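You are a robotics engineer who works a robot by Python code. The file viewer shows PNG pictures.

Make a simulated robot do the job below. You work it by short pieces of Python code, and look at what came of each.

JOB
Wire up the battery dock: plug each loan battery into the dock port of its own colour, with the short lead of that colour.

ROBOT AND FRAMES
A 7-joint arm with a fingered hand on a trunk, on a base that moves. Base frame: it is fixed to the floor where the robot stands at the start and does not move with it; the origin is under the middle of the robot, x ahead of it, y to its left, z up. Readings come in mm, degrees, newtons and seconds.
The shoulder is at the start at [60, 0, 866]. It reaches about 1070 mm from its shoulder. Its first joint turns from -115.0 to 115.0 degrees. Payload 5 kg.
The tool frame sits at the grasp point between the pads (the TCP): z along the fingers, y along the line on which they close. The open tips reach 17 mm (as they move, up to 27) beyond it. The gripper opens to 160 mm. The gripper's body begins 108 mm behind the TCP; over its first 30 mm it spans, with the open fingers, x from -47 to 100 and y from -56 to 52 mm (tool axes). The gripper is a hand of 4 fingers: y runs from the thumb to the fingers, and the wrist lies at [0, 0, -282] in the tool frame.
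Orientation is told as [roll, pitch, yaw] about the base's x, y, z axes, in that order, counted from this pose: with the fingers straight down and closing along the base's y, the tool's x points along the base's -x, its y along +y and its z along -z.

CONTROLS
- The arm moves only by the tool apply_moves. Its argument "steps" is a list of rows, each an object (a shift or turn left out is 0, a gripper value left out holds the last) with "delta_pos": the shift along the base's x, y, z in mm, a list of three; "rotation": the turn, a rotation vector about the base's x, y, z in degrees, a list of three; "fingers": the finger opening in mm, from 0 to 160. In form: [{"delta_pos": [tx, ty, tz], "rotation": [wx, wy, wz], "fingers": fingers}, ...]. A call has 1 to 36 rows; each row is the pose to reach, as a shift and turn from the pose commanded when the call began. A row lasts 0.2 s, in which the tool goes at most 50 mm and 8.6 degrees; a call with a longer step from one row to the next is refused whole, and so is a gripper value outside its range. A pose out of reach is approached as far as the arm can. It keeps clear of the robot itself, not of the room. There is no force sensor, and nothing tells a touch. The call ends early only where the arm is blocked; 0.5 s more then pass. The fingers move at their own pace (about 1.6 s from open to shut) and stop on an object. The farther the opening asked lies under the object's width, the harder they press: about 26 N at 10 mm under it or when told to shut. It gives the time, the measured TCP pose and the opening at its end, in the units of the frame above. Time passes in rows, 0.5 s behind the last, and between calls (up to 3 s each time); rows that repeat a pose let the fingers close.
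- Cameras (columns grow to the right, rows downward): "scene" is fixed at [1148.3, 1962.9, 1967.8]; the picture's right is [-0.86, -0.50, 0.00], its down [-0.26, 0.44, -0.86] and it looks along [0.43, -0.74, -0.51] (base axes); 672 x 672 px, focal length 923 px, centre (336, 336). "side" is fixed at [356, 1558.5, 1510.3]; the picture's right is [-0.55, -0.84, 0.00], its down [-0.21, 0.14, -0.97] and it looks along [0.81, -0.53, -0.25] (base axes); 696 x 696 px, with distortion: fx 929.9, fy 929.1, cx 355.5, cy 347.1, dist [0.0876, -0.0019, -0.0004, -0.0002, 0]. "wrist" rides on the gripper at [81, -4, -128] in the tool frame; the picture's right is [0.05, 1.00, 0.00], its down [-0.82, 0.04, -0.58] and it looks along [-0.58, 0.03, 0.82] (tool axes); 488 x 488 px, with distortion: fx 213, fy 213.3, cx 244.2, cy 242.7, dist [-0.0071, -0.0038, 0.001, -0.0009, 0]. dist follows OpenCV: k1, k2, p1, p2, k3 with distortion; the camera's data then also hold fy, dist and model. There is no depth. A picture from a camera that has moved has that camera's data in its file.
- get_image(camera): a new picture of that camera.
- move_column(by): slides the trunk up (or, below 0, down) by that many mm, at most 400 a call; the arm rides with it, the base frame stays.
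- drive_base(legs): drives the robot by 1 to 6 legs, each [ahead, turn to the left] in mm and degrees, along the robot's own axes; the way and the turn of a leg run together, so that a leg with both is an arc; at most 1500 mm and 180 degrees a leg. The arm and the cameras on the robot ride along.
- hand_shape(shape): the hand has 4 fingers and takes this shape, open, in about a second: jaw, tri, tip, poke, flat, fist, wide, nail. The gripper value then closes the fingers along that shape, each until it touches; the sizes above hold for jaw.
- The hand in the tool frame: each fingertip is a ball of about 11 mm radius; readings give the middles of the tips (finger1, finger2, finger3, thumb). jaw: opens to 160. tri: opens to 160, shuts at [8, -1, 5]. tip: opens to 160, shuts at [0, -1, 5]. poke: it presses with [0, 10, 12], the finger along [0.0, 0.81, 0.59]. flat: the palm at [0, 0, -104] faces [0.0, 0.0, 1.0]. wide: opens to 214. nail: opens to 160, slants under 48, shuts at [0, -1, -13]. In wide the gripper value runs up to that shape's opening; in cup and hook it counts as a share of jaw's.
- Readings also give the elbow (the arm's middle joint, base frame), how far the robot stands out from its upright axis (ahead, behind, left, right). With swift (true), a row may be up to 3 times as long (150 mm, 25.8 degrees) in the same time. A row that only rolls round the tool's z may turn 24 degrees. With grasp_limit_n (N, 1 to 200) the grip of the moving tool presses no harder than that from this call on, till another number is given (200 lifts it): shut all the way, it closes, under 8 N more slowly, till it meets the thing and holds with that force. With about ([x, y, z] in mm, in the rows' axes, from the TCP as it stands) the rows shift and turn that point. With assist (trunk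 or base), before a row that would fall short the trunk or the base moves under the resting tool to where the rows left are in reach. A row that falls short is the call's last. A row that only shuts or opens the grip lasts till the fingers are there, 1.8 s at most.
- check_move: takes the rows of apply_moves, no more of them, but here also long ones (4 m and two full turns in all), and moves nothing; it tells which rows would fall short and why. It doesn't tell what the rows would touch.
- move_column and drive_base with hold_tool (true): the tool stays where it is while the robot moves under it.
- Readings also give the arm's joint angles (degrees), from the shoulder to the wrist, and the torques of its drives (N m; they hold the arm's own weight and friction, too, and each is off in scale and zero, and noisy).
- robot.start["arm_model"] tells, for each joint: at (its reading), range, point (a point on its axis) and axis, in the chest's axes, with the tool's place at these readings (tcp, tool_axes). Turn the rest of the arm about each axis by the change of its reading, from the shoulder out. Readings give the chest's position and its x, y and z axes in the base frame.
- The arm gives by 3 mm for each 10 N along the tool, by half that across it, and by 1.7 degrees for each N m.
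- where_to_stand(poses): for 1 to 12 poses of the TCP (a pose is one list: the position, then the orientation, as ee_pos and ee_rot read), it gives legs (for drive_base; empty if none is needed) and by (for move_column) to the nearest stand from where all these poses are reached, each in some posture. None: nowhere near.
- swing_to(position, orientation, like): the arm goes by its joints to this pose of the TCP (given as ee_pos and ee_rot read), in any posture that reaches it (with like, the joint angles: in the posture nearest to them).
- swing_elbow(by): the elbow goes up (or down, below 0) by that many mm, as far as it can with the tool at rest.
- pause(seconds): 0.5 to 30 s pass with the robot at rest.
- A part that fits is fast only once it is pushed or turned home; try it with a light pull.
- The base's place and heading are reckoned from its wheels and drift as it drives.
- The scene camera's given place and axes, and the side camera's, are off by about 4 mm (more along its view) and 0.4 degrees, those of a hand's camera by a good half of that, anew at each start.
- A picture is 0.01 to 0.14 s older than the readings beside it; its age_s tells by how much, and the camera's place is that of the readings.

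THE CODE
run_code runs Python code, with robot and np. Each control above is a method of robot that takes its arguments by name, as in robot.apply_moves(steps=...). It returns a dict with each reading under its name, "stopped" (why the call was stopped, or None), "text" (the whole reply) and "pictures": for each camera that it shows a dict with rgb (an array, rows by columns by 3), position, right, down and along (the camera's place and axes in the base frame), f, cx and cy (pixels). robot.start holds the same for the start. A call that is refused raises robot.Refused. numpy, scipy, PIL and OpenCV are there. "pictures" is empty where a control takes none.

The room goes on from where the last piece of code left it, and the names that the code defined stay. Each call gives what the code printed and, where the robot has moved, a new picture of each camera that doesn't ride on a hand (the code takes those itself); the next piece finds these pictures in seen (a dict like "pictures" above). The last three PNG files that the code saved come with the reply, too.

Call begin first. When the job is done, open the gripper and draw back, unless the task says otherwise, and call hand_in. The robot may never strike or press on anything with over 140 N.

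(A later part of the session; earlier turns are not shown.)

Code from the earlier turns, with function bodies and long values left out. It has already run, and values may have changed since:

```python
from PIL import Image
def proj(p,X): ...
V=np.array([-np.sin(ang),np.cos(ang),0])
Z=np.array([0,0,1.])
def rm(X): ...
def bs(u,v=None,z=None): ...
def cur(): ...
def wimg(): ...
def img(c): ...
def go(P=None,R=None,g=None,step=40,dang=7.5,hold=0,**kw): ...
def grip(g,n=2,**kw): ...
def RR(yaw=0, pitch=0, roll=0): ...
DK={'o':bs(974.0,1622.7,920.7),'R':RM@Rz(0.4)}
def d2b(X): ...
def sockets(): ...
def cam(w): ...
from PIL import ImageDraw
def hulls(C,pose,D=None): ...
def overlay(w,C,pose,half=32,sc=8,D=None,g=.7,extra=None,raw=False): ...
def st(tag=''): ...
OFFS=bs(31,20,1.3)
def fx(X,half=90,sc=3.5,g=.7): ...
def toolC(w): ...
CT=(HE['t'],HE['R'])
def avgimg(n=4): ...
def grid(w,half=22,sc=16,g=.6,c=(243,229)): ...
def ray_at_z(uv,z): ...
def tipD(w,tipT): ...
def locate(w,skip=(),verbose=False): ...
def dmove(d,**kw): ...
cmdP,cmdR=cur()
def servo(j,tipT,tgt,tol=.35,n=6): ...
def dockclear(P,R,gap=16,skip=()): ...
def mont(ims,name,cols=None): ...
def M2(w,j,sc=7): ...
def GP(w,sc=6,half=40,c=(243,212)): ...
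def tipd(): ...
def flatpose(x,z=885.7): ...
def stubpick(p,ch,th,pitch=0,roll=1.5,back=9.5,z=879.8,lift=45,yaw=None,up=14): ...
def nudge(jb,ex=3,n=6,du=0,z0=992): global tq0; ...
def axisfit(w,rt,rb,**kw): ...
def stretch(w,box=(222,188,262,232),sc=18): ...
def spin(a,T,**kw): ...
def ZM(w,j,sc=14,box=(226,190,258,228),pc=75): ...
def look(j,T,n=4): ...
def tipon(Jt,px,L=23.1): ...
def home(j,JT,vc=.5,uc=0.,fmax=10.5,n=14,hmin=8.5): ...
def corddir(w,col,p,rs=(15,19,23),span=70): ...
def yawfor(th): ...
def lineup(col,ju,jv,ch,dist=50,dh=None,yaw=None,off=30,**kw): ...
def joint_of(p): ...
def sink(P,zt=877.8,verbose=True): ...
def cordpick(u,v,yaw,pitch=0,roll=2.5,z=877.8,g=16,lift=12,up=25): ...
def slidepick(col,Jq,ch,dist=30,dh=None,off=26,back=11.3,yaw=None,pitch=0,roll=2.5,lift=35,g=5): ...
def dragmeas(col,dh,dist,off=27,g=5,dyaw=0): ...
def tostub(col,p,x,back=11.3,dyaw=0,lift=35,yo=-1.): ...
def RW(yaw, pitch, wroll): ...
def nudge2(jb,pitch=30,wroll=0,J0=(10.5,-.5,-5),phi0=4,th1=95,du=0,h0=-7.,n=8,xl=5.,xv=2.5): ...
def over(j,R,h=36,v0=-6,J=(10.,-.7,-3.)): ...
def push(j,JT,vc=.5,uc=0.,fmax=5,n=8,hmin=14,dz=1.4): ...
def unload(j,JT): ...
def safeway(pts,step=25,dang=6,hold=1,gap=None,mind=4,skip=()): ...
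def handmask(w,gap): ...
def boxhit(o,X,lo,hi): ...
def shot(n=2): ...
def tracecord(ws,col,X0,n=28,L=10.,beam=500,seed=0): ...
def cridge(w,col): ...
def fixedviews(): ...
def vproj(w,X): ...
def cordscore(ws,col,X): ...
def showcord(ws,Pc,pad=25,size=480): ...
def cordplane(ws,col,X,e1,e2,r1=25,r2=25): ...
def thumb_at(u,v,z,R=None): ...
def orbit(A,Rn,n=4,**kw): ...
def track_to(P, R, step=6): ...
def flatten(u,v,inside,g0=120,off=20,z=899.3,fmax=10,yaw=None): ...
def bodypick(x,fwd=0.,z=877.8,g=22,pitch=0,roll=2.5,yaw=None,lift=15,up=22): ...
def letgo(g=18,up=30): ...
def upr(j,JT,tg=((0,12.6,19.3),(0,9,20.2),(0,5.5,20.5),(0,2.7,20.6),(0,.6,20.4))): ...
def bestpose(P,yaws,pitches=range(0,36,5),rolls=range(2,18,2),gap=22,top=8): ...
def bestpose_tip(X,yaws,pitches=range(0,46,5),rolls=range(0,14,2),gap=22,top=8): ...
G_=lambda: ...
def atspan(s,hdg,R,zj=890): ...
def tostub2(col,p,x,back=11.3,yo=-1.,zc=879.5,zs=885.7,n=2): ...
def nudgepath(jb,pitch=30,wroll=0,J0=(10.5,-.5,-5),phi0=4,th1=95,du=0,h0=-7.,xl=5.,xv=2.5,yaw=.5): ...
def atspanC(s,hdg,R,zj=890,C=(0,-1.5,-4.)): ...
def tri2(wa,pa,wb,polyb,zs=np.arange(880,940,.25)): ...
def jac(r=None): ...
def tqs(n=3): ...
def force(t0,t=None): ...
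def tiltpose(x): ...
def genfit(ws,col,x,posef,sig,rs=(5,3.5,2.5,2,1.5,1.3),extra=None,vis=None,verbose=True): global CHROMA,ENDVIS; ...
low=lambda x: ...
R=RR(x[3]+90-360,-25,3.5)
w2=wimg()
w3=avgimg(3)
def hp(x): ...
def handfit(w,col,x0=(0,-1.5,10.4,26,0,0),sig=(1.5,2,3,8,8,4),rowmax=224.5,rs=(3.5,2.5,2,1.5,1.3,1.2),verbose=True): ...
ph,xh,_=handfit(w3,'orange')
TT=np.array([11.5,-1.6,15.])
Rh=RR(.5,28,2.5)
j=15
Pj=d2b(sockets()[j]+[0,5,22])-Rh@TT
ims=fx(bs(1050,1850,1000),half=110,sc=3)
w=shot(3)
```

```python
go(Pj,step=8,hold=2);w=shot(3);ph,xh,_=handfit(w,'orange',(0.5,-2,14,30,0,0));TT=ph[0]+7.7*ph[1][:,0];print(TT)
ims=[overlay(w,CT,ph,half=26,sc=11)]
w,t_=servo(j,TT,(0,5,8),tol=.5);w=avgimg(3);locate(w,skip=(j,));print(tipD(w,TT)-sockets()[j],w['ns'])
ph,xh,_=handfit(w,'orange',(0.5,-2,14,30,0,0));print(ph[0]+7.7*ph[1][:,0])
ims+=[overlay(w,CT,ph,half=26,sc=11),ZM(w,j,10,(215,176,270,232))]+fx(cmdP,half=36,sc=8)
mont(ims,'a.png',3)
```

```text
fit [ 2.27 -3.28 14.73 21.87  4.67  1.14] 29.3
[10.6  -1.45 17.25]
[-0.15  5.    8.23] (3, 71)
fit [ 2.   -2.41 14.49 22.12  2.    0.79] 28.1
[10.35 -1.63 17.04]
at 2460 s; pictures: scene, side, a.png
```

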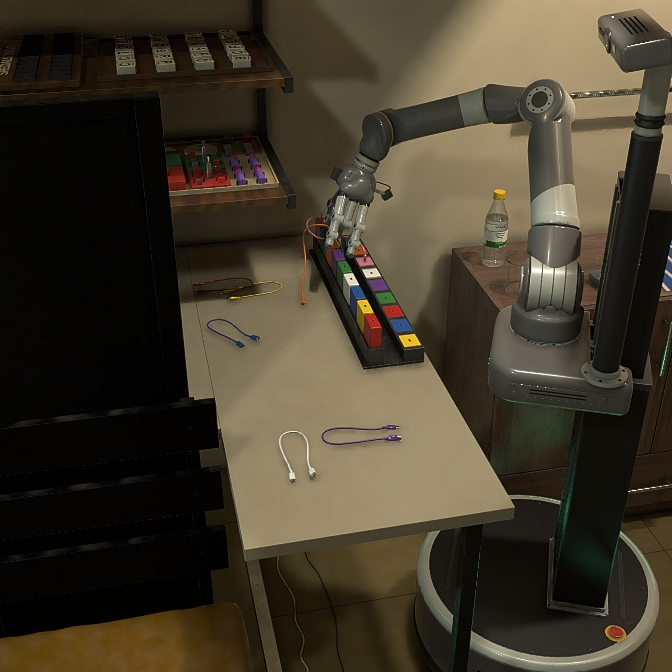

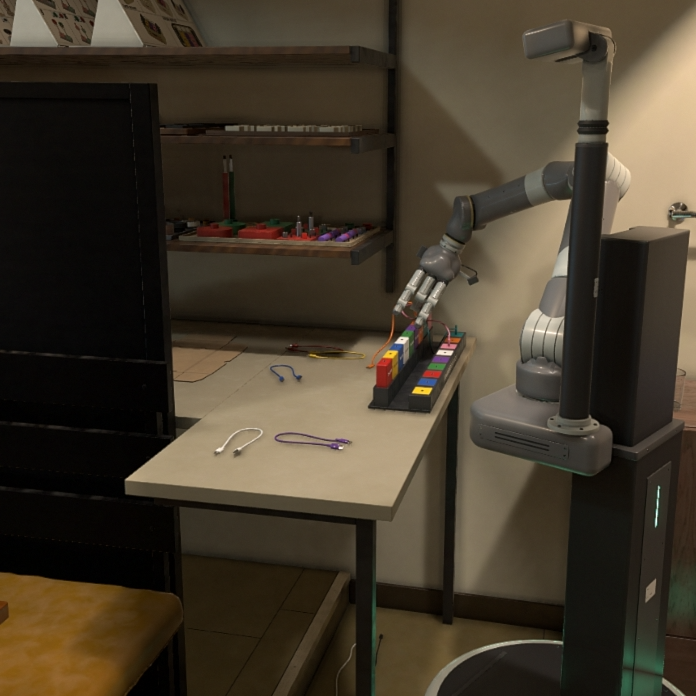

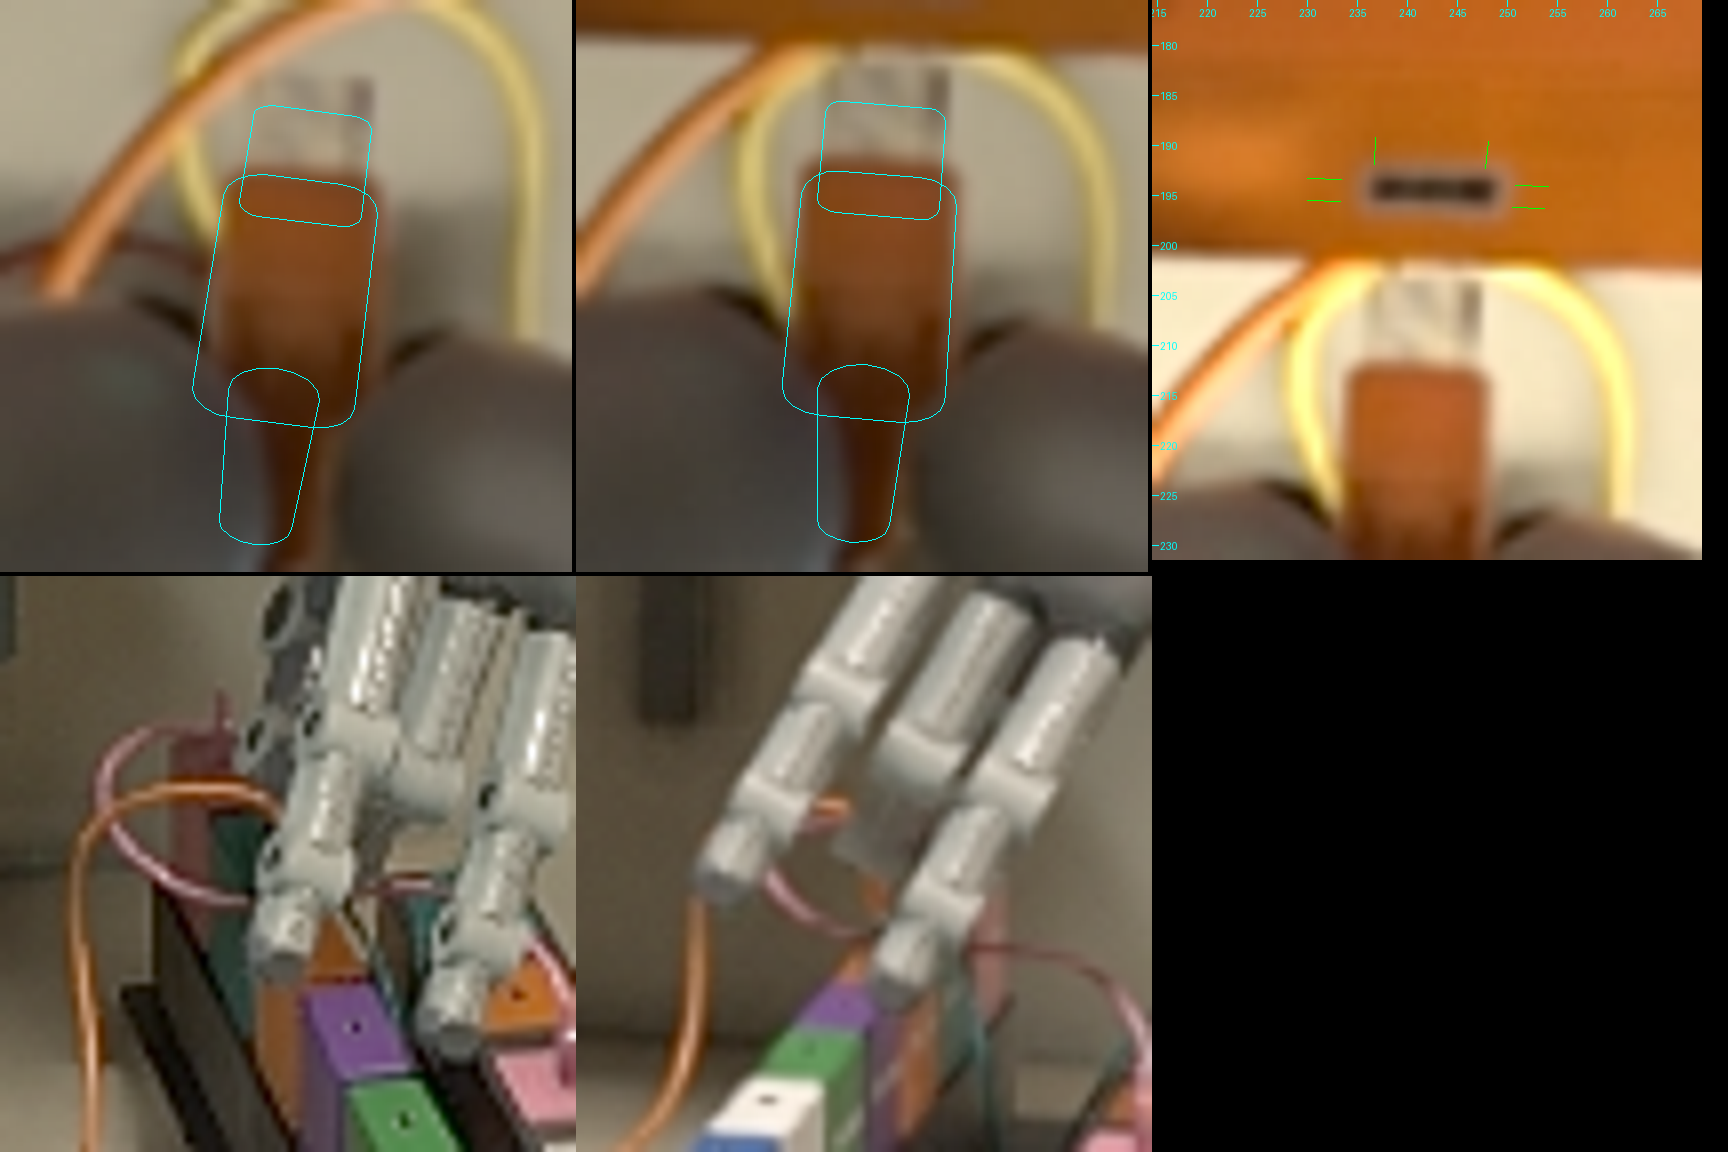

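```python
def lk(j,T,n=2):
    w=avgimg(n);locate(w,skip=(j,));return w,tipD(w,T)-sockets()[j]
TT=ray_at_z((241.9,203.6),16.);print(TT)
t0=tqs(3);ims=[]
for k in range(9):
    dmove([0,0,-1.5]);w,t_=lk(j,TT);F=force(t0);print(t_,F,tipd());ims.append(ZM(w,j,8,(218,184,266,232)))
    if F[2]<-2:break
mont(ims,'a.png',5)
```

```text
[14.59 -1.67 16.  ]
[0.38 0.76 5.67] [ 0.2   0.67 -0.39] 27.200000000000003
[0.56 0.68 3.73] [ 0.21  0.68 -0.37] 27.200000000000003
[0.6  0.65 2.44] [ 0.35  0.69 -0.42] 27.200000000000003
[-0.32  0.97  1.08] [-0.1  -0.13  0.44] 27.200000000000003
[-0.03  1.01 -0.52] [-0.05 -0.77 -0.92] 27.200000000000003
[-0.02  1.09 -0.98] [ 0.71 -0.29 -3.09] 27.200000000000003
at 2464 s; pictures: scene, side, a.png
```

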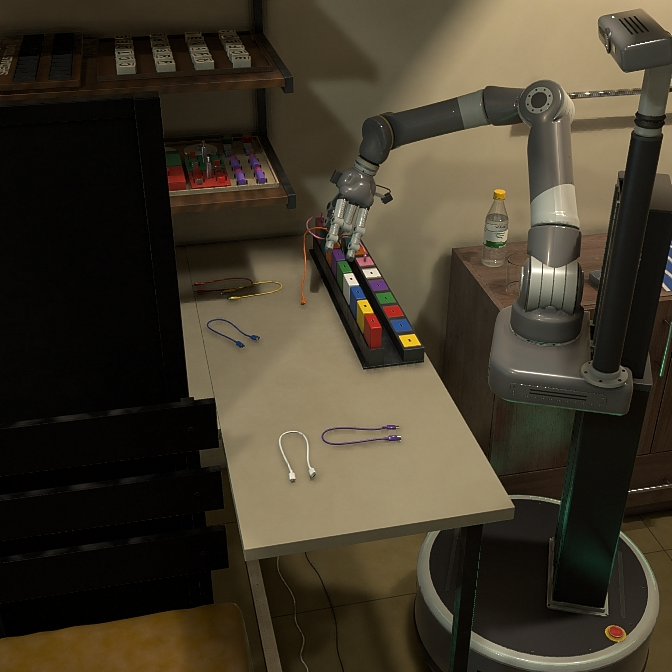

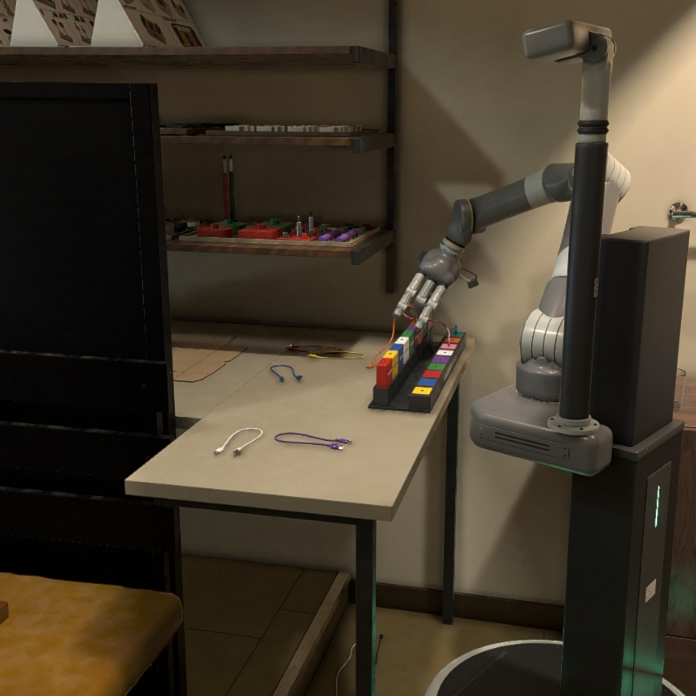

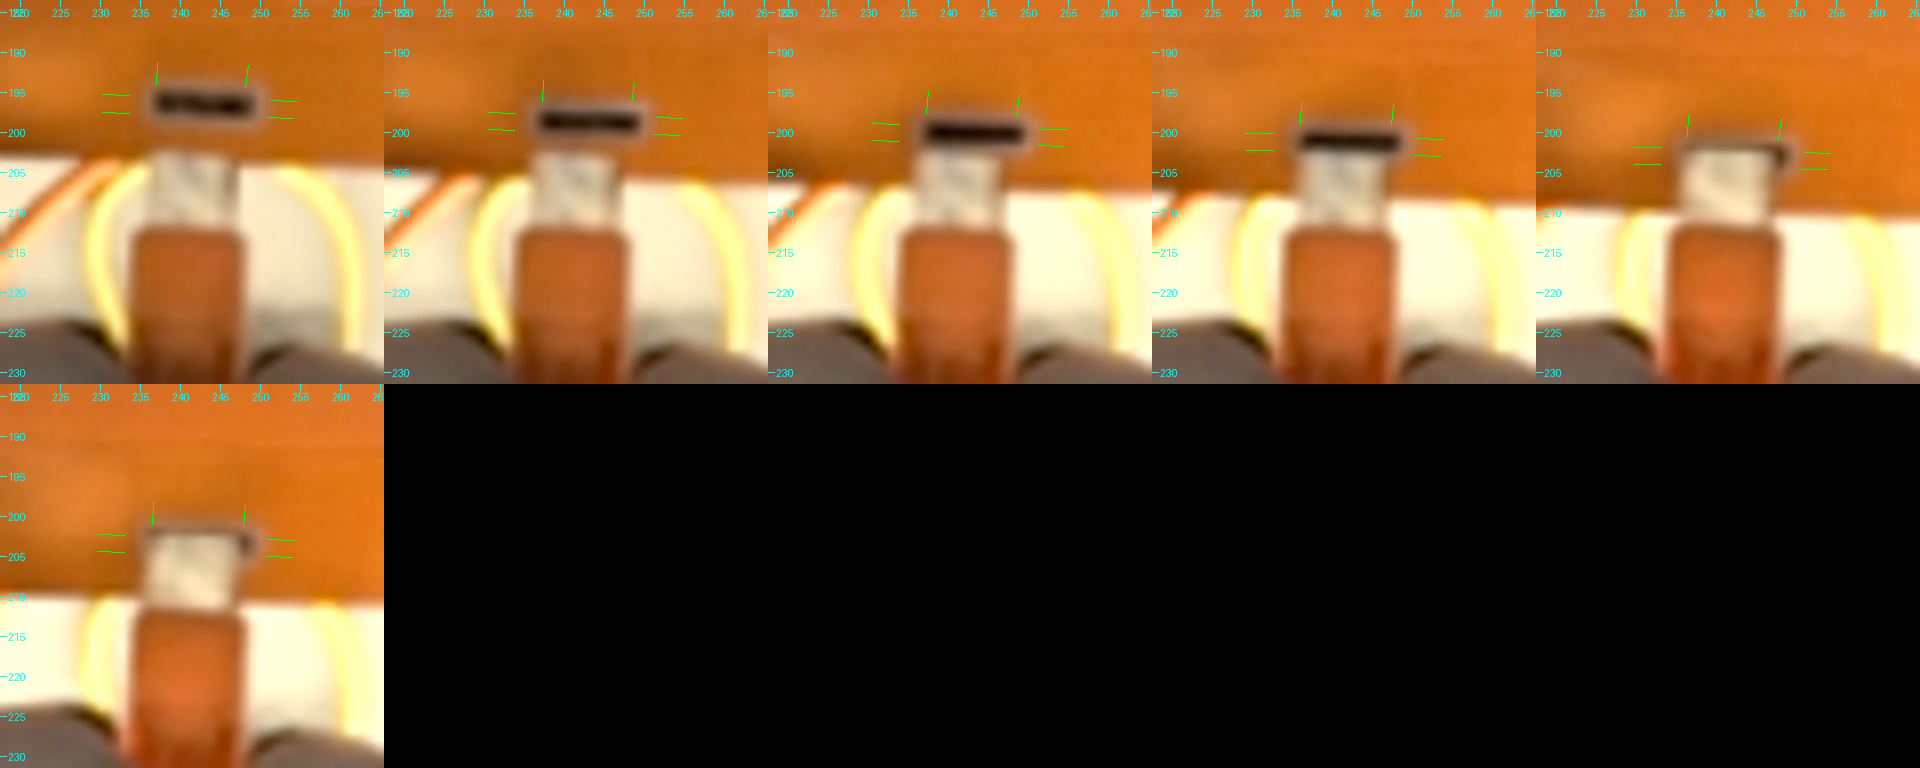

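```python
TT=ray_at_z((241.5,203.4),15.4)
dmove([0,0,3]);orbit(cmdP+cmdR@TT,RR(.5,31,2.5),n=2)
def rpush(j,TT,uc=0.,vc=0.,fmax=3.,n=8,hmin=-8.2,dz=1.3,box=(218,184,266,240),sc=6,gain=(.45,.5)):
    w,t_=lk(j,TT,1);ims=[]
    for k in range(n):
        e=np.array([uc,vc,0])-t_;dmove([e[0]*gain[0],e[1]*gain[1],-dz]);w,t_=lk(j,TT);F=force(t0);print(t_,F,tipd());ims.append(ZM(w,j,sc,box))
        if -F[2]>fmax or t_[2]<hmin or np.linalg.norm(cur()[0]-cmdP)>9:break
    return ims
w,t_=servo(j,TT,(-.2,0,1.6),tol=.25);print(t_);ims=[ZM(w,j,6,(218,184,266,240))];t0=tqs(3)
ims+=rpush(j,TT,-.2,0,fmax=4.5)
mont(ims,'a.png',7)
```

```text
[0.03 0.2  1.41]
[-0.89  0.55  0.99] [-0.03  0.6  -0.33] 27.200000000000003
[-0.07 -0.7  -0.45] [ 0.38 -0.73 -1.56] 26.6
[ 0.1  -0.13 -1.31] [-0.09 -0.61 -2.33] 27.0
[-0.44  0.71 -1.96] [-0.66 -1.28 -3.54] 27.0
[-0.33  0.67 -2.13] [-0.64 -2.16 -3.86] 27.0
[-0.2  -0.38 -3.53] [-0.26 -1.   -5.06] 27.0
at 2471 s; pictures: scene, side, a.png
```

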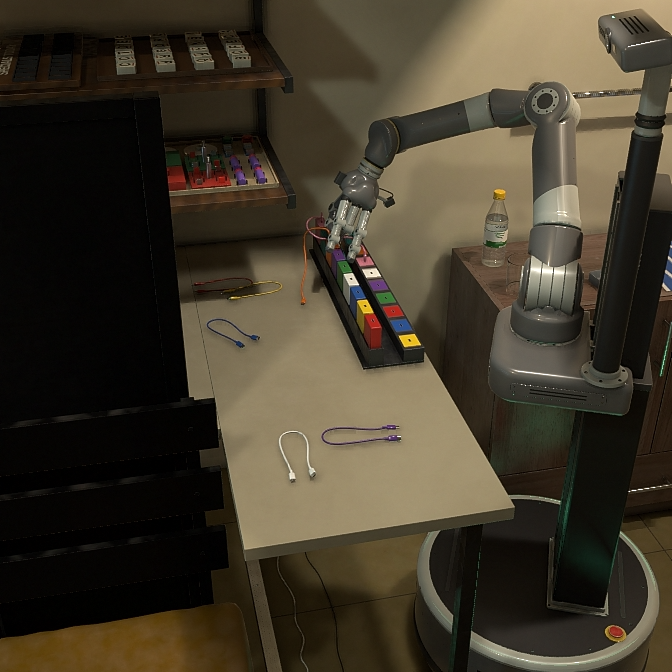

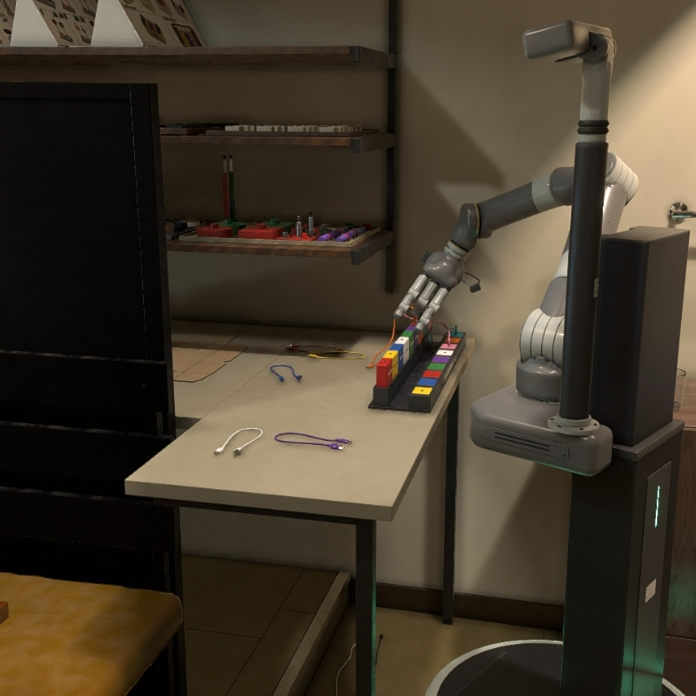

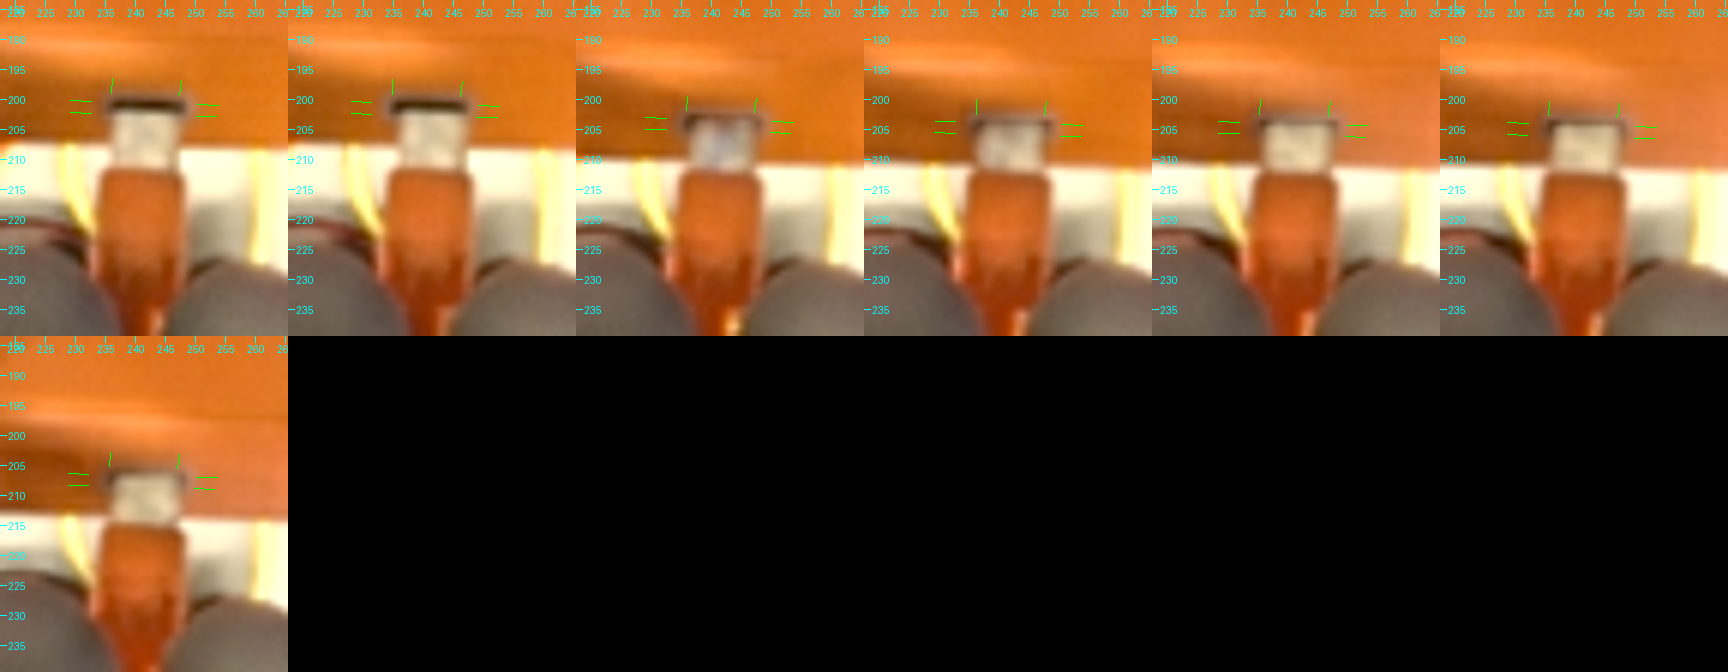

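```python
for th in (20,25,30,35,40,45,50):
    a=np.array([np.sin(np.radians(th)),0,np.cos(np.radians(th))]);ps_=(TT-7.7*a,np.c_[a,[0,1,0],np.cross(a,[0,1,0])]);H=hulls(CT,ps_)
    print(th,'tip',H[1][:,1].min().round(1),'front',H[0][:,1].min().round(1),'rear',H[0][:,1].max().round(1),'stub end',H[2][:,1].max().round(1),'joint',(TT-23.1*a).round(1))
w=avgimg(5);locate(w,skip=(j,))
mont([grid(w['rgb'],half=32,sc=13,c=(241,226))]+fx(cmdP-Z*5,half=26,sc=11),'a.png',3)
```

```text
20 tip 202.0 front 208.0 rear 230.9 stub end 241.7 joint [ 7.1 -2.  -6.3]
25 tip 202.1 front 208.9 rear 232.3 stub end 243.8 joint [ 5.2 -2.  -5.5]
30 tip 202.2 front 209.8 rear 233.4 stub end 245.5 joint [ 3.5 -2.  -4.6]
35 tip 202.3 front 210.6 rear 234.2 stub end 246.8 joint [ 1.8 -2.  -3.5]
40 tip 202.5 front 211.3 rear 234.8 stub end 247.6 joint [ 0.2 -2.  -2.3]
45 tip 202.6 front 212.0 rear 235.2 stub end 248.2 joint [-1.3 -2.  -0.9]
50 tip 202.7 front 212.6 rear 235.3 stub end 248.3 joint [-2.7 -2.   0.6]
at 2471 s; pictures: a.png
```

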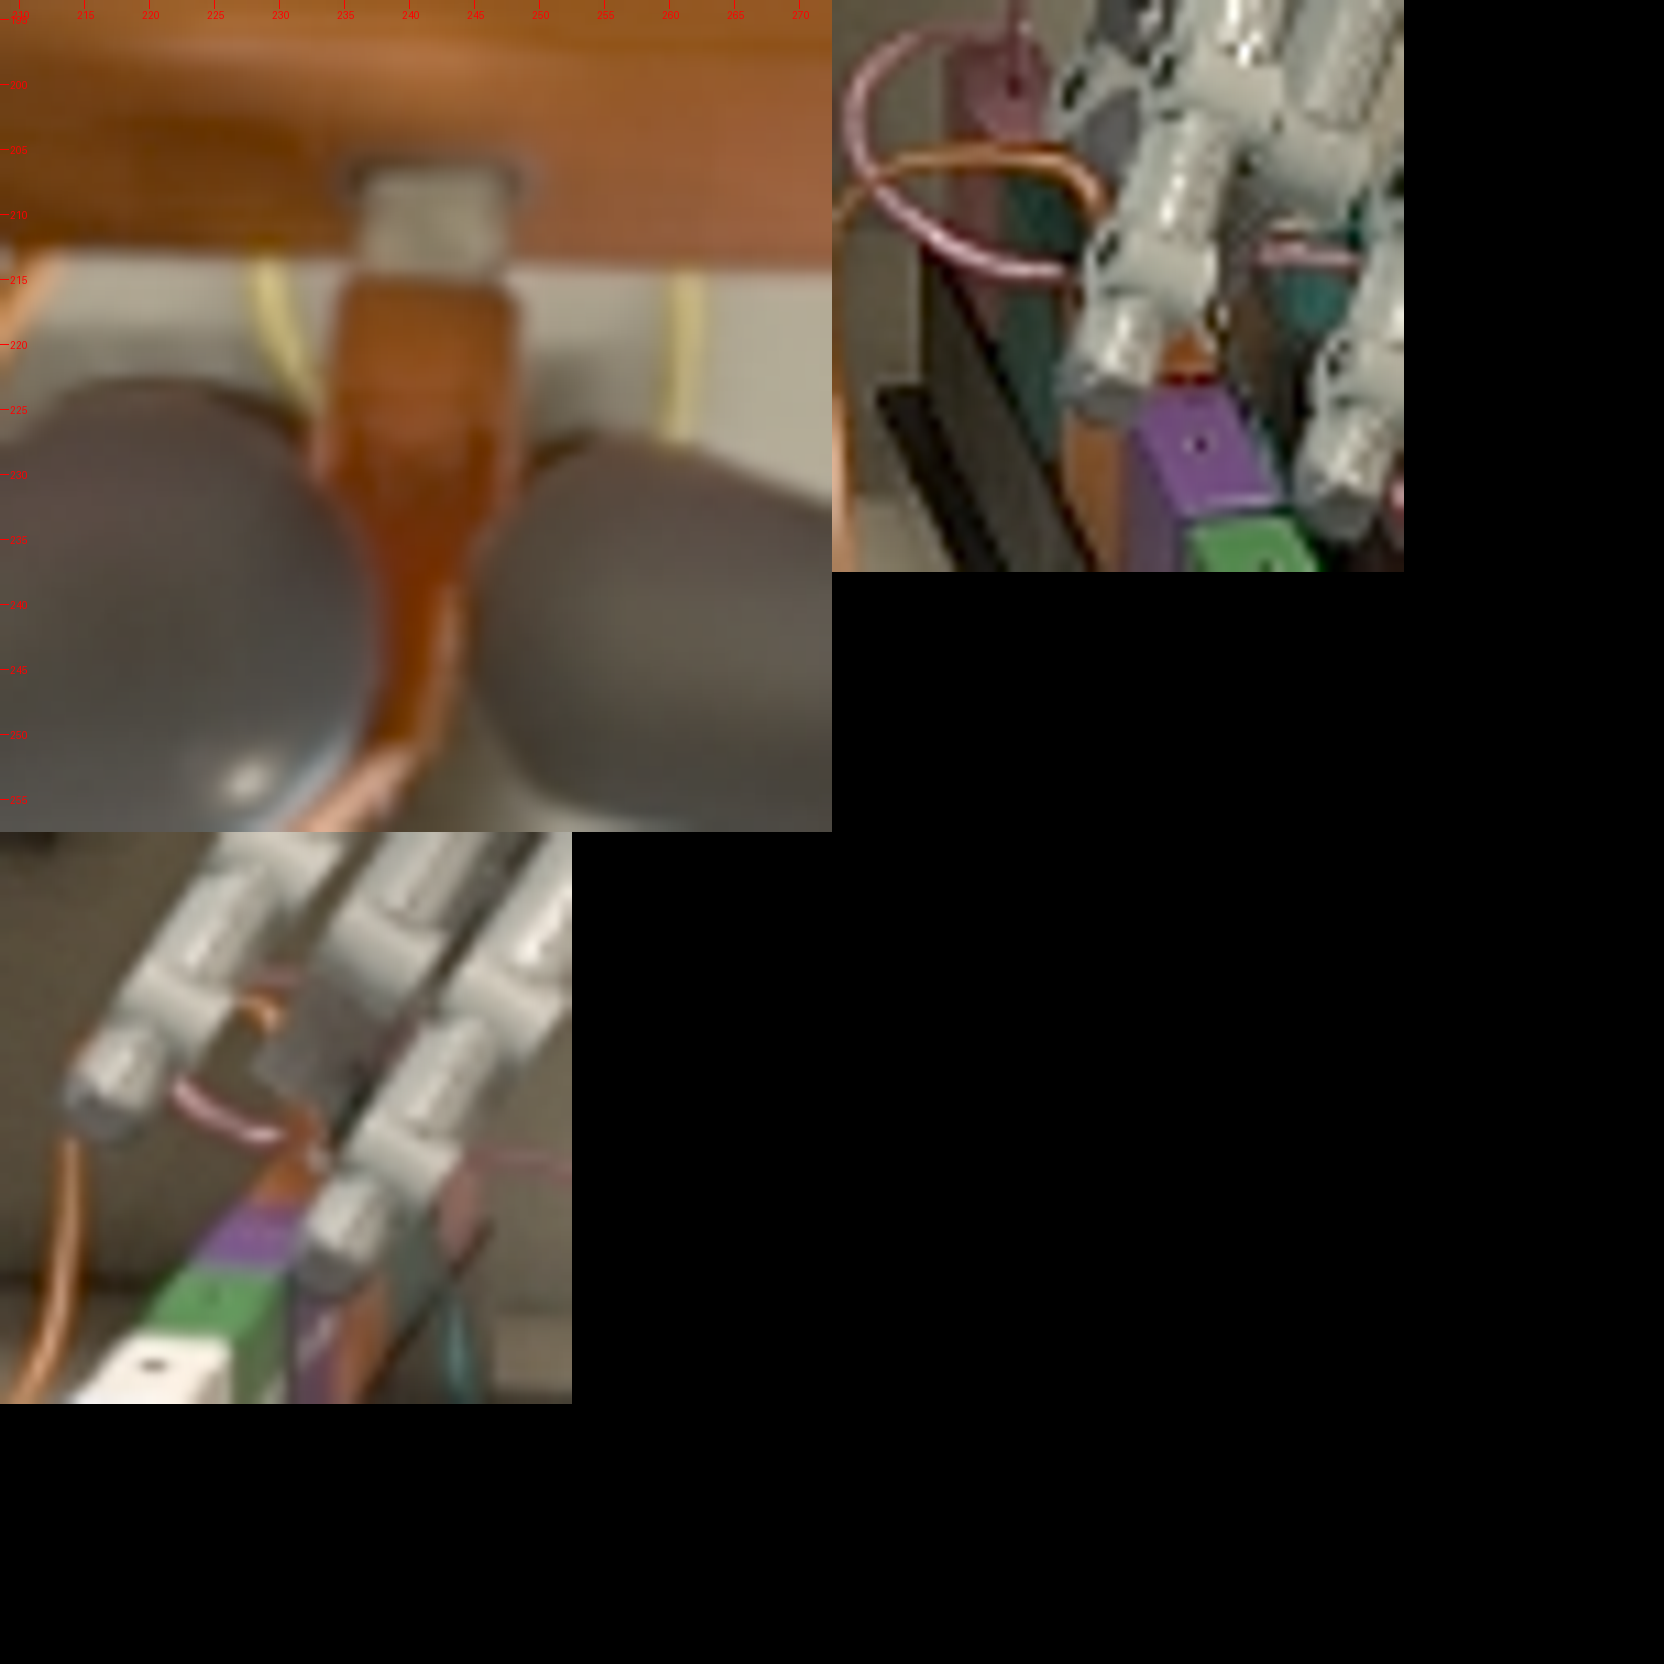

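```python
ims=[];BB=(218,190,266,250)
dmove([0,0,1.5])
for k in range(4):
    dmove([0,-1.6,0]);w,t_=lk(j,TT);F=force(t0);P,R=toolC(w);print(t_,F,tipd(),'slot in tool',R.T@(d2b(sockets()[j])-P));ims.append(ZM(w,j,7,BB))
mont(ims+fx(cmdP-Z*5,half=20,sc=10.5)[1:],'a.png',7)
```

```text
[-0.28 -1.67 -3.06] [-0.12 -0.77 -1.57] 27.0 slot in tool [11.99 -2.17 13.64]
[ 0.15 -3.83 -3.2 ] [-0.29 -1.04 -2.48] 27.0 slot in tool [10.07 -1.78 14.65]
[ 0.03 -4.82 -3.38] [-0.17 -0.74 -2.95] 27.0 slot in tool [ 9.13 -1.92 15.  ]
[-0.19 -6.82 -3.62] [-0.42 -0.18 -2.57] 27.0 slot in tool [ 7.29 -2.17 15.82]
at 2474 s; pictures: scene, side, a.png
```

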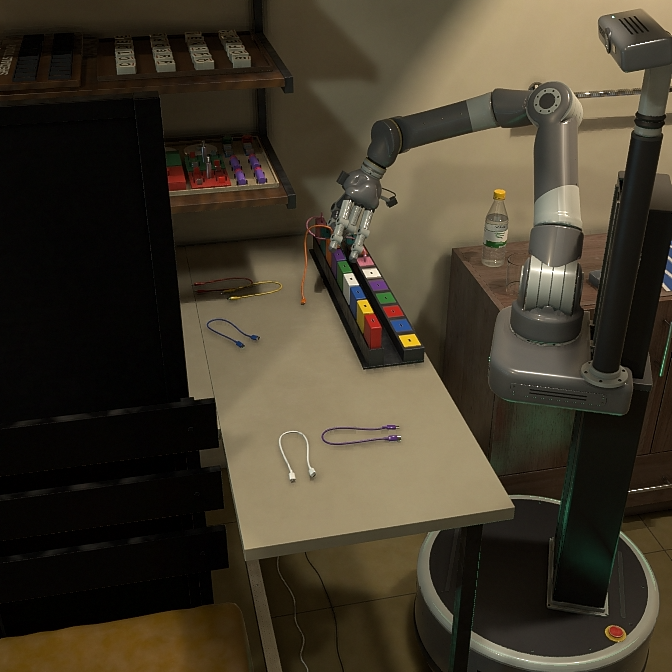

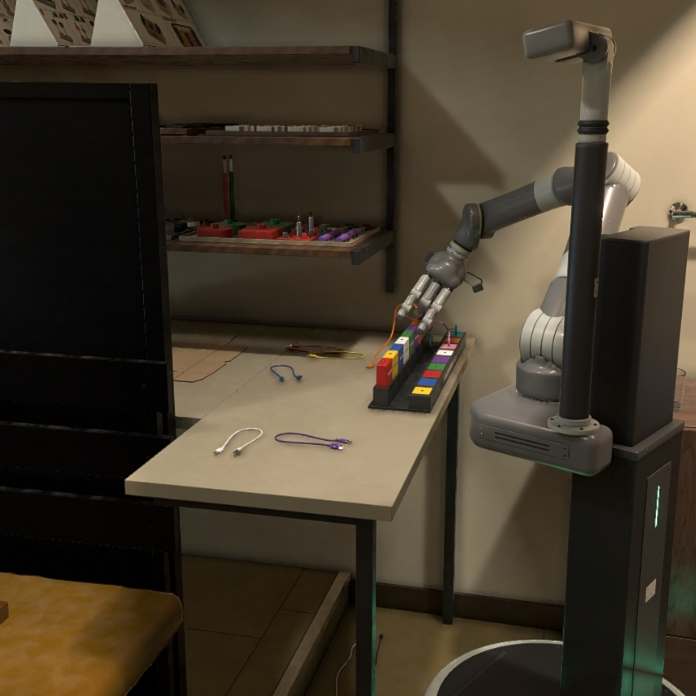

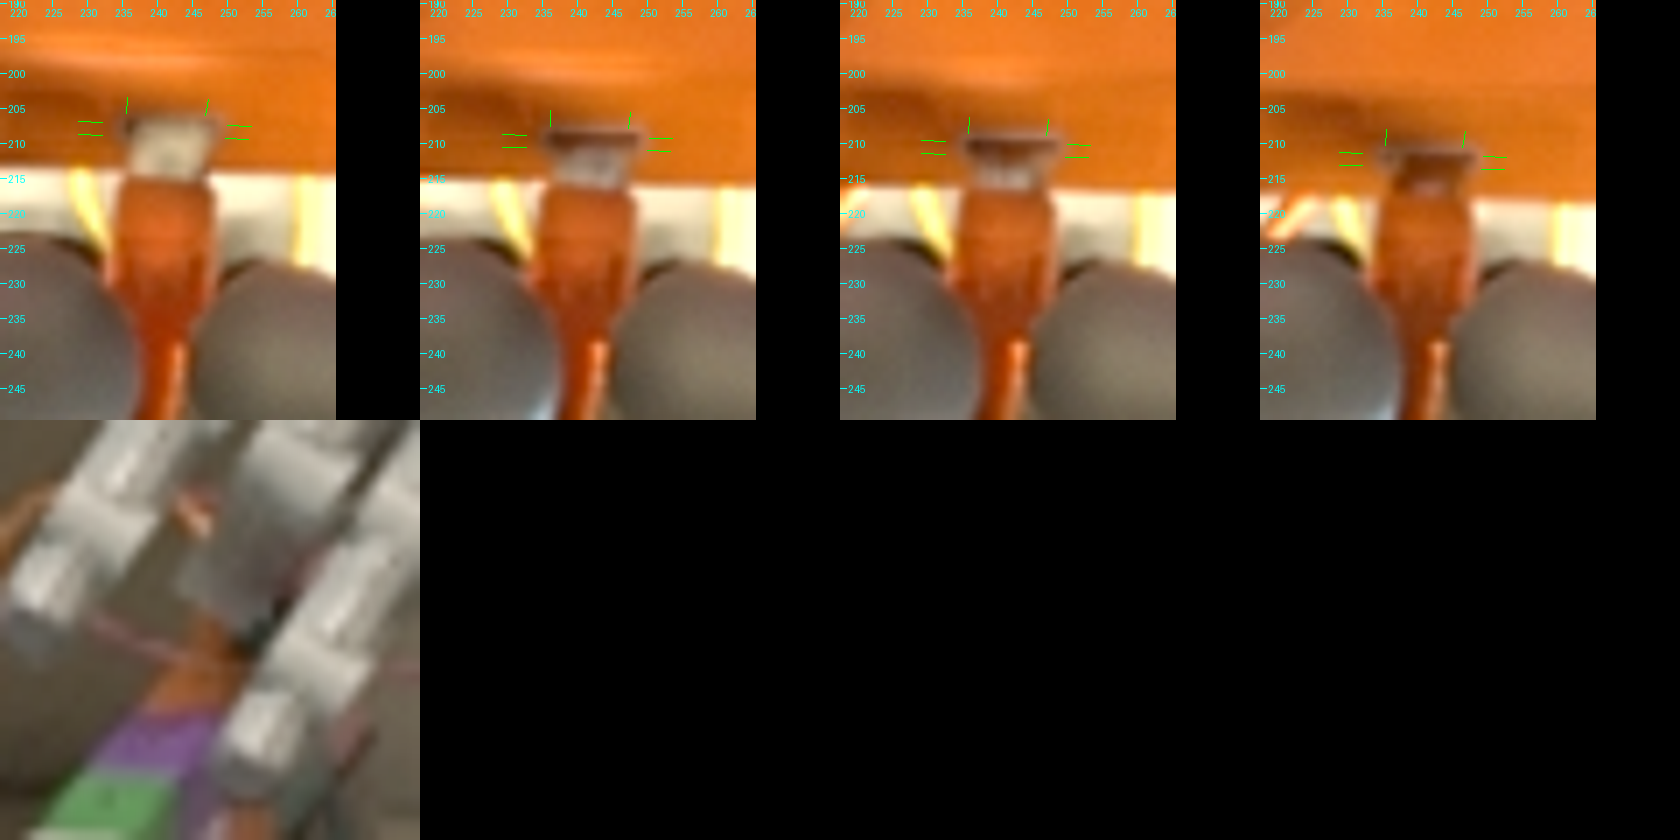

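```python
grip(0,3,grasp_limit_n=12);w,t_=lk(j,TT);print(t_,force(t0),tipd());ims=[ZM(w,j,6,BB)]
ims+=rpush(j,TT,-.1,-6.2,fmax=9,n=7,hmin=-12,box=BB)
mont(ims,'a.png',6)
```

```text
[-0.3  -6.96 -3.4 ] [-0.53 -0.08 -3.47] 25.5
[-0.2  -7.03 -3.53] [-0.11 -0.45 -4.72] 26.2
[ 0.01 -6.59 -4.09] [ 0.05 -1.03 -5.13] 26.2
[ 0.26 -6.06 -4.48] [ 0.49  0.14 -6.59] 26.2
[ 0.19 -5.84 -5.4 ] [ 1.03 -0.89 -9.46] 27.1
at 2477 s; pictures: scene, side, a.png
```

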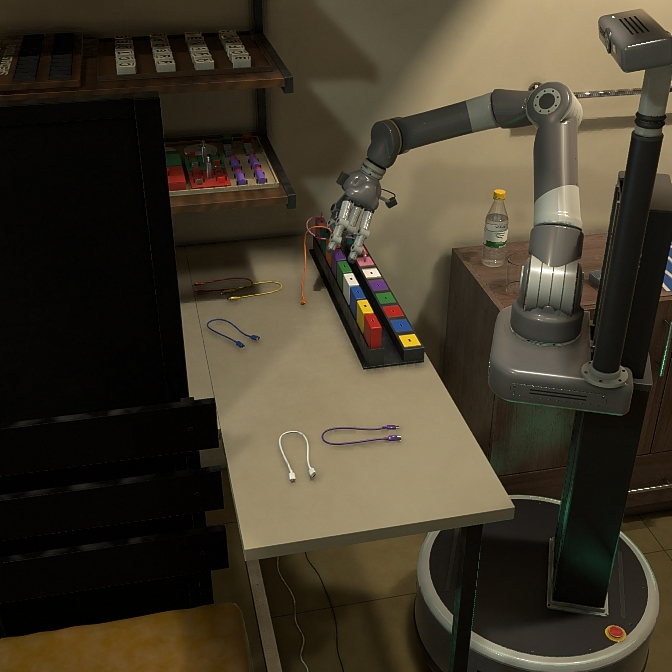

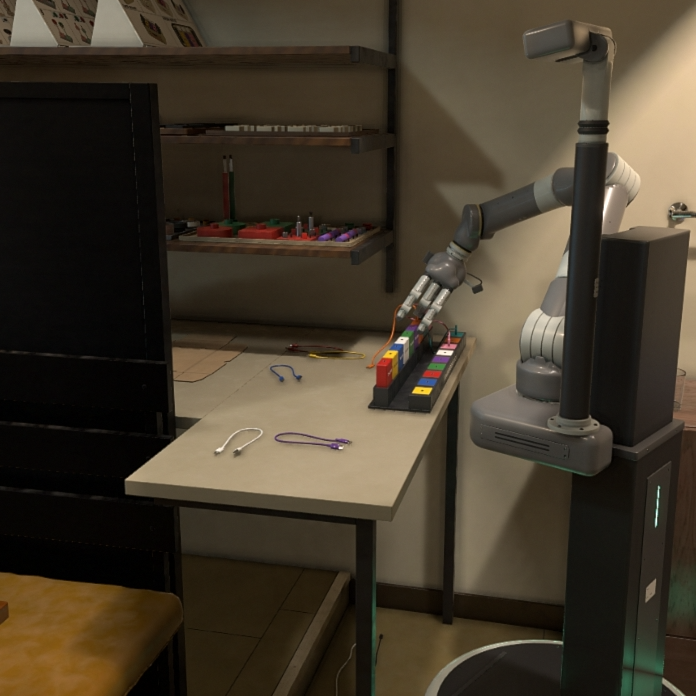

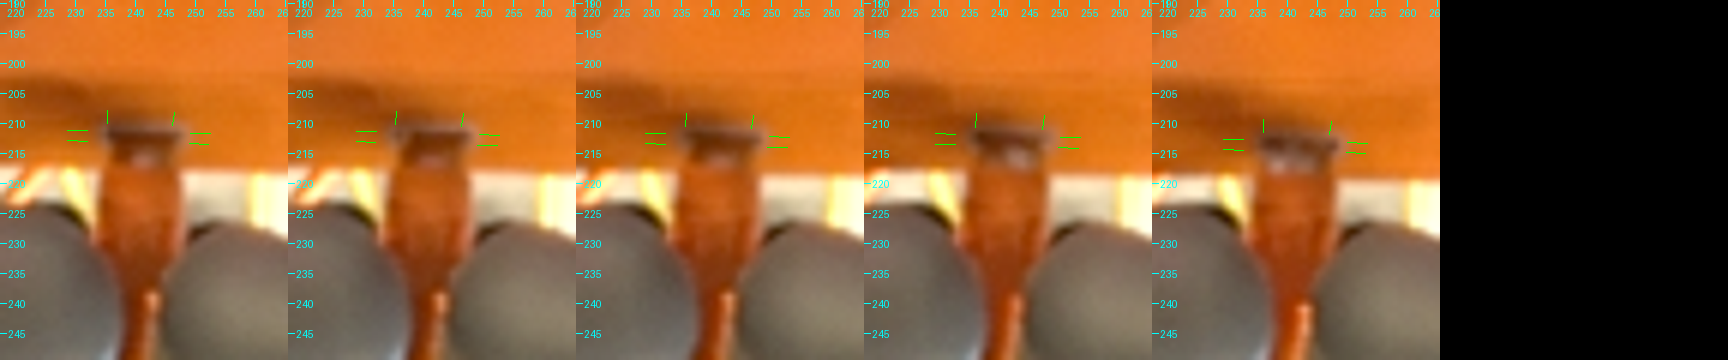

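```python
dmove([0,0,3.]);w,t_=lk(j,TT,5);print(t_,force(t0))
def inslot(j,d,tv,tu=0,du=0,dv=0):
    a=DK['R']@np.array([-np.sin(np.radians(tu)),-np.sin(np.radians(tv)),-np.cos(np.radians(tv))]);a/=np.linalg.norm(a);b=DK['R'][:,0]-a*(a@DK['R'][:,0]);b/=np.linalg.norm(b)
    return d2b(sockets()[j]+[du,dv,0])-a*(7.7-d),np.c_[a,b,np.cross(a,b)]
for tv in (-10,-5,0,5,10):
    H=hulls(cam(w),inslot(j,1.3,tv));print(tv,'front',H[0][:,1].min().round(1),'rear',H[0][:,1].max().round(1),'stub end',H[2][:,1].max().round(1))
def stre(w,box,sc,g=.6):
    a=w['rgb'][box[1]:box[3],box[0]:box[2]].astype(float);a=np.clip(a/np.percentile(a,92),0,1)**g*255
    im=Image.fromarray(a.astype(np.uint8)).resize((a.shape[1]*sc,a.shape[0]*sc),Image.BICUBIC);d=ImageDraw.Draw(im)
    for k in range(box[0],box[2]):
        if k%5==0:x=(k+.5-box[0])*sc;d.line([(x,0),(x,6)],fill='cyan');d.text((x-8,7),str(k),fill='cyan')
    for k in range(box[1],box[3]):
        if k%5==0:y=(k+.5-box[1])*sc;d.line([(0,y),(6,y)],fill='cyan');d.text((8,y-5),str(k),fill='cyan')
    return np.array(im)
ps=[img('side') for i in range(5)];pS=ps[-1];pS['rgb']=np.mean([q['rgb'] for q in ps],0);q=np.round(proj(pS,d2b(sockets()[j])+Z*12+OFFS)[0]).astype(int)
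mont([stre(w,(216,200,266,266),14),stre(pS,(q[0]-16,q[1]-18,q[0]+16,q[1]+14),28)],'a.png')
```

```text
[-0.18 -5.82 -5.38] [-0.16 -0.98 -3.27]
-10 front 217.7 rear 240.2 stub end 251.5
-5 front 218.5 rear 241.3 stub end 253.2
0 front 219.2 rear 242.2 stub end 254.5
5 front 219.9 rear 242.8 stub end 255.4
10 front 220.5 rear 243.1 stub end 256.0
at 2478 s; pictures: scene, side, a.png
```

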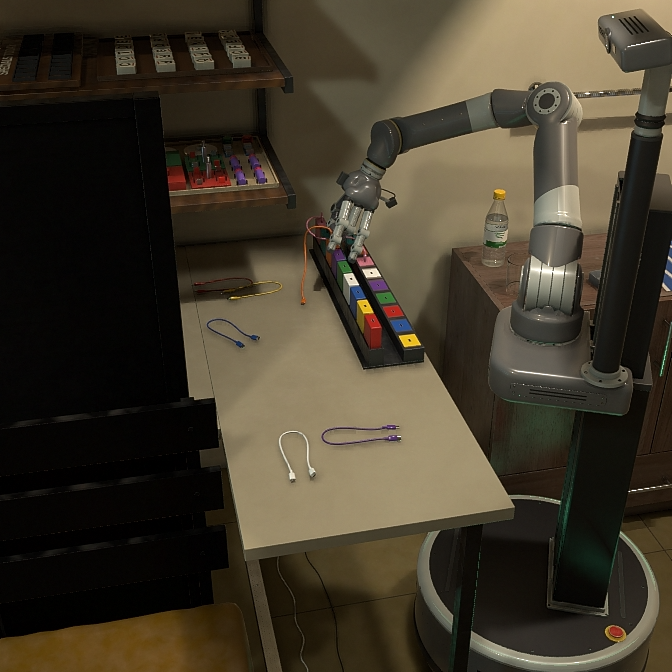

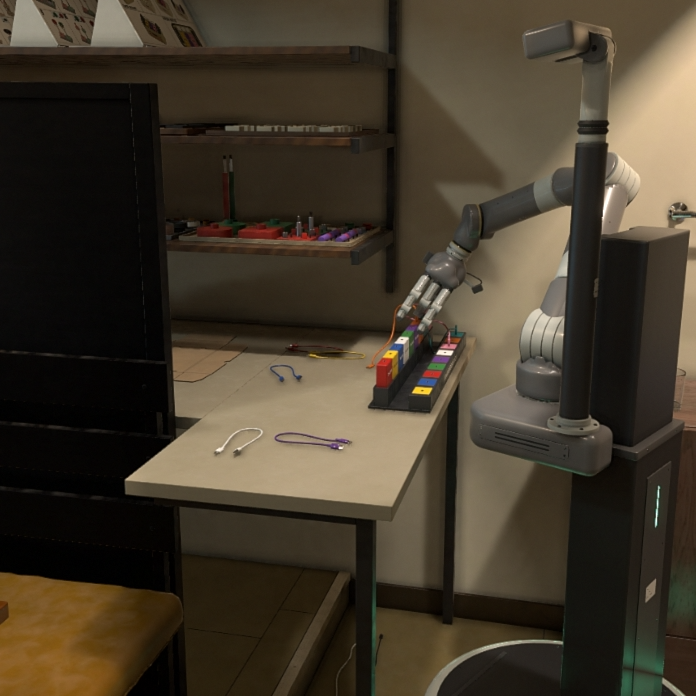

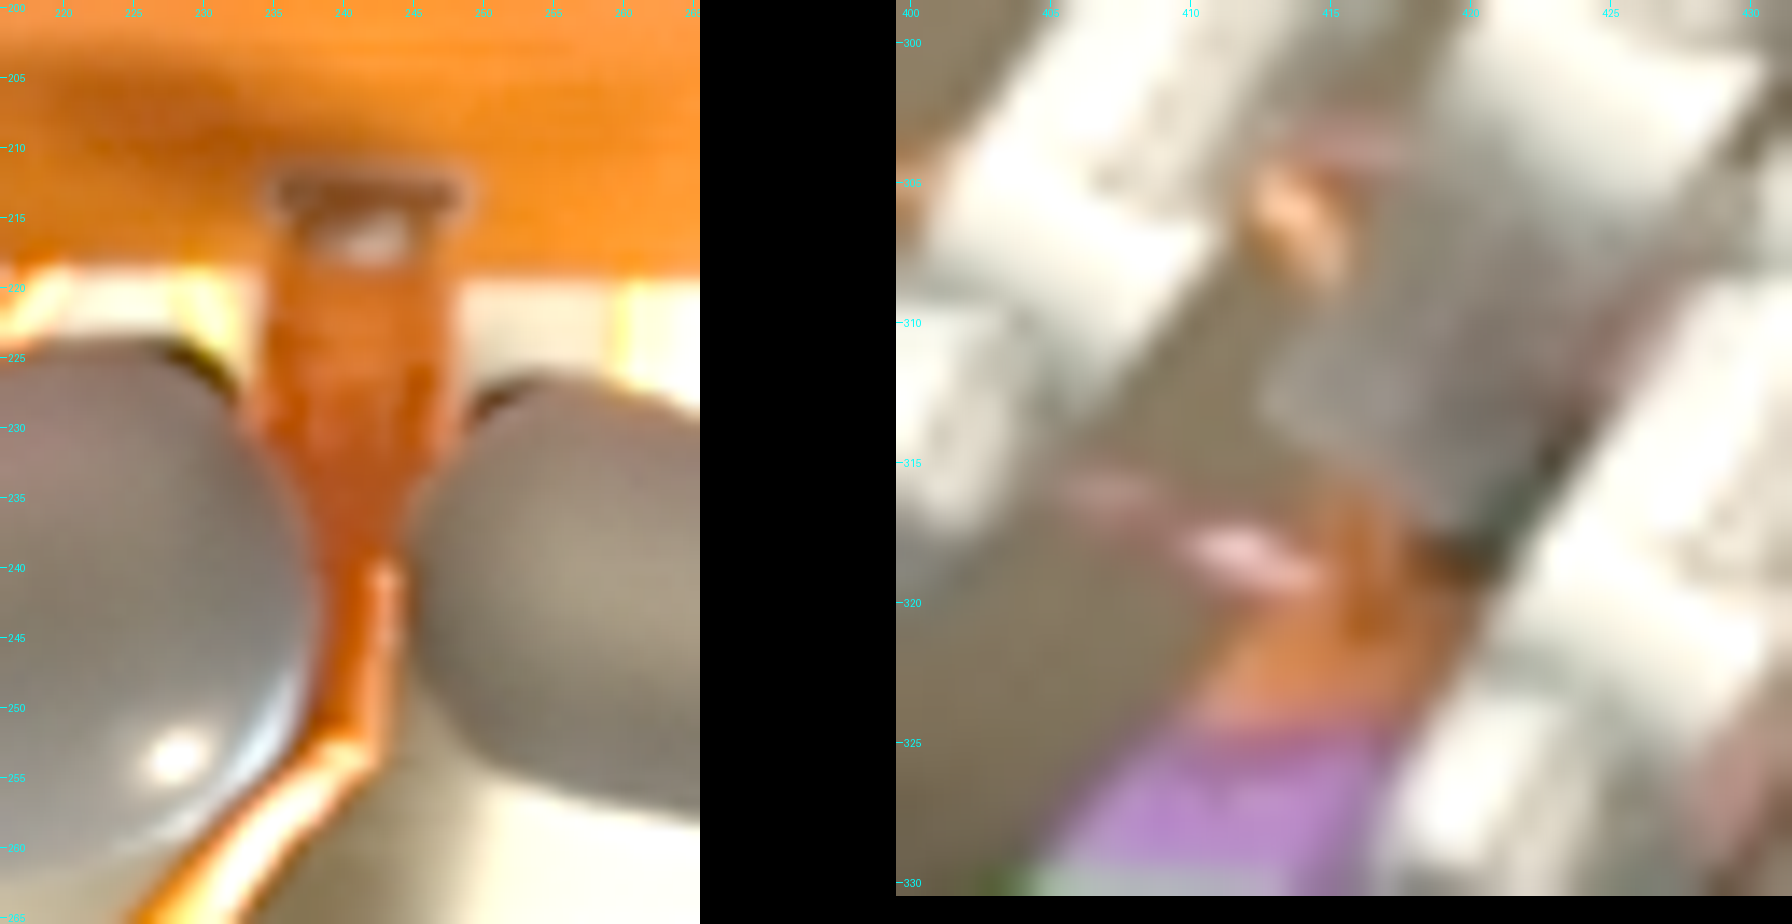

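```python
def ovs(w,poses,box=(216,200,266,266),sc=14,g=.6):
    im=Image.fromarray(stre(w,box,sc,g));d=ImageDraw.Draw(im)
    for ps_,c in zip(poses,[(0,255,255),(0,255,0),(255,0,255)]):
        for H in hulls(cam(w),ps_):
            q=(H-box[:2]+.5)*sc-.5;d.line([tuple(p) for p in np.r_[q,q[:1]]],fill=c,width=1)
    return np.array(im)
mont([ovs(w,[inslot(j,2,0,0)]),ovs(w,[inslot(j,2,4,3)])],'a.png')
```

```text
at 2478 s; pictures: a.png
```

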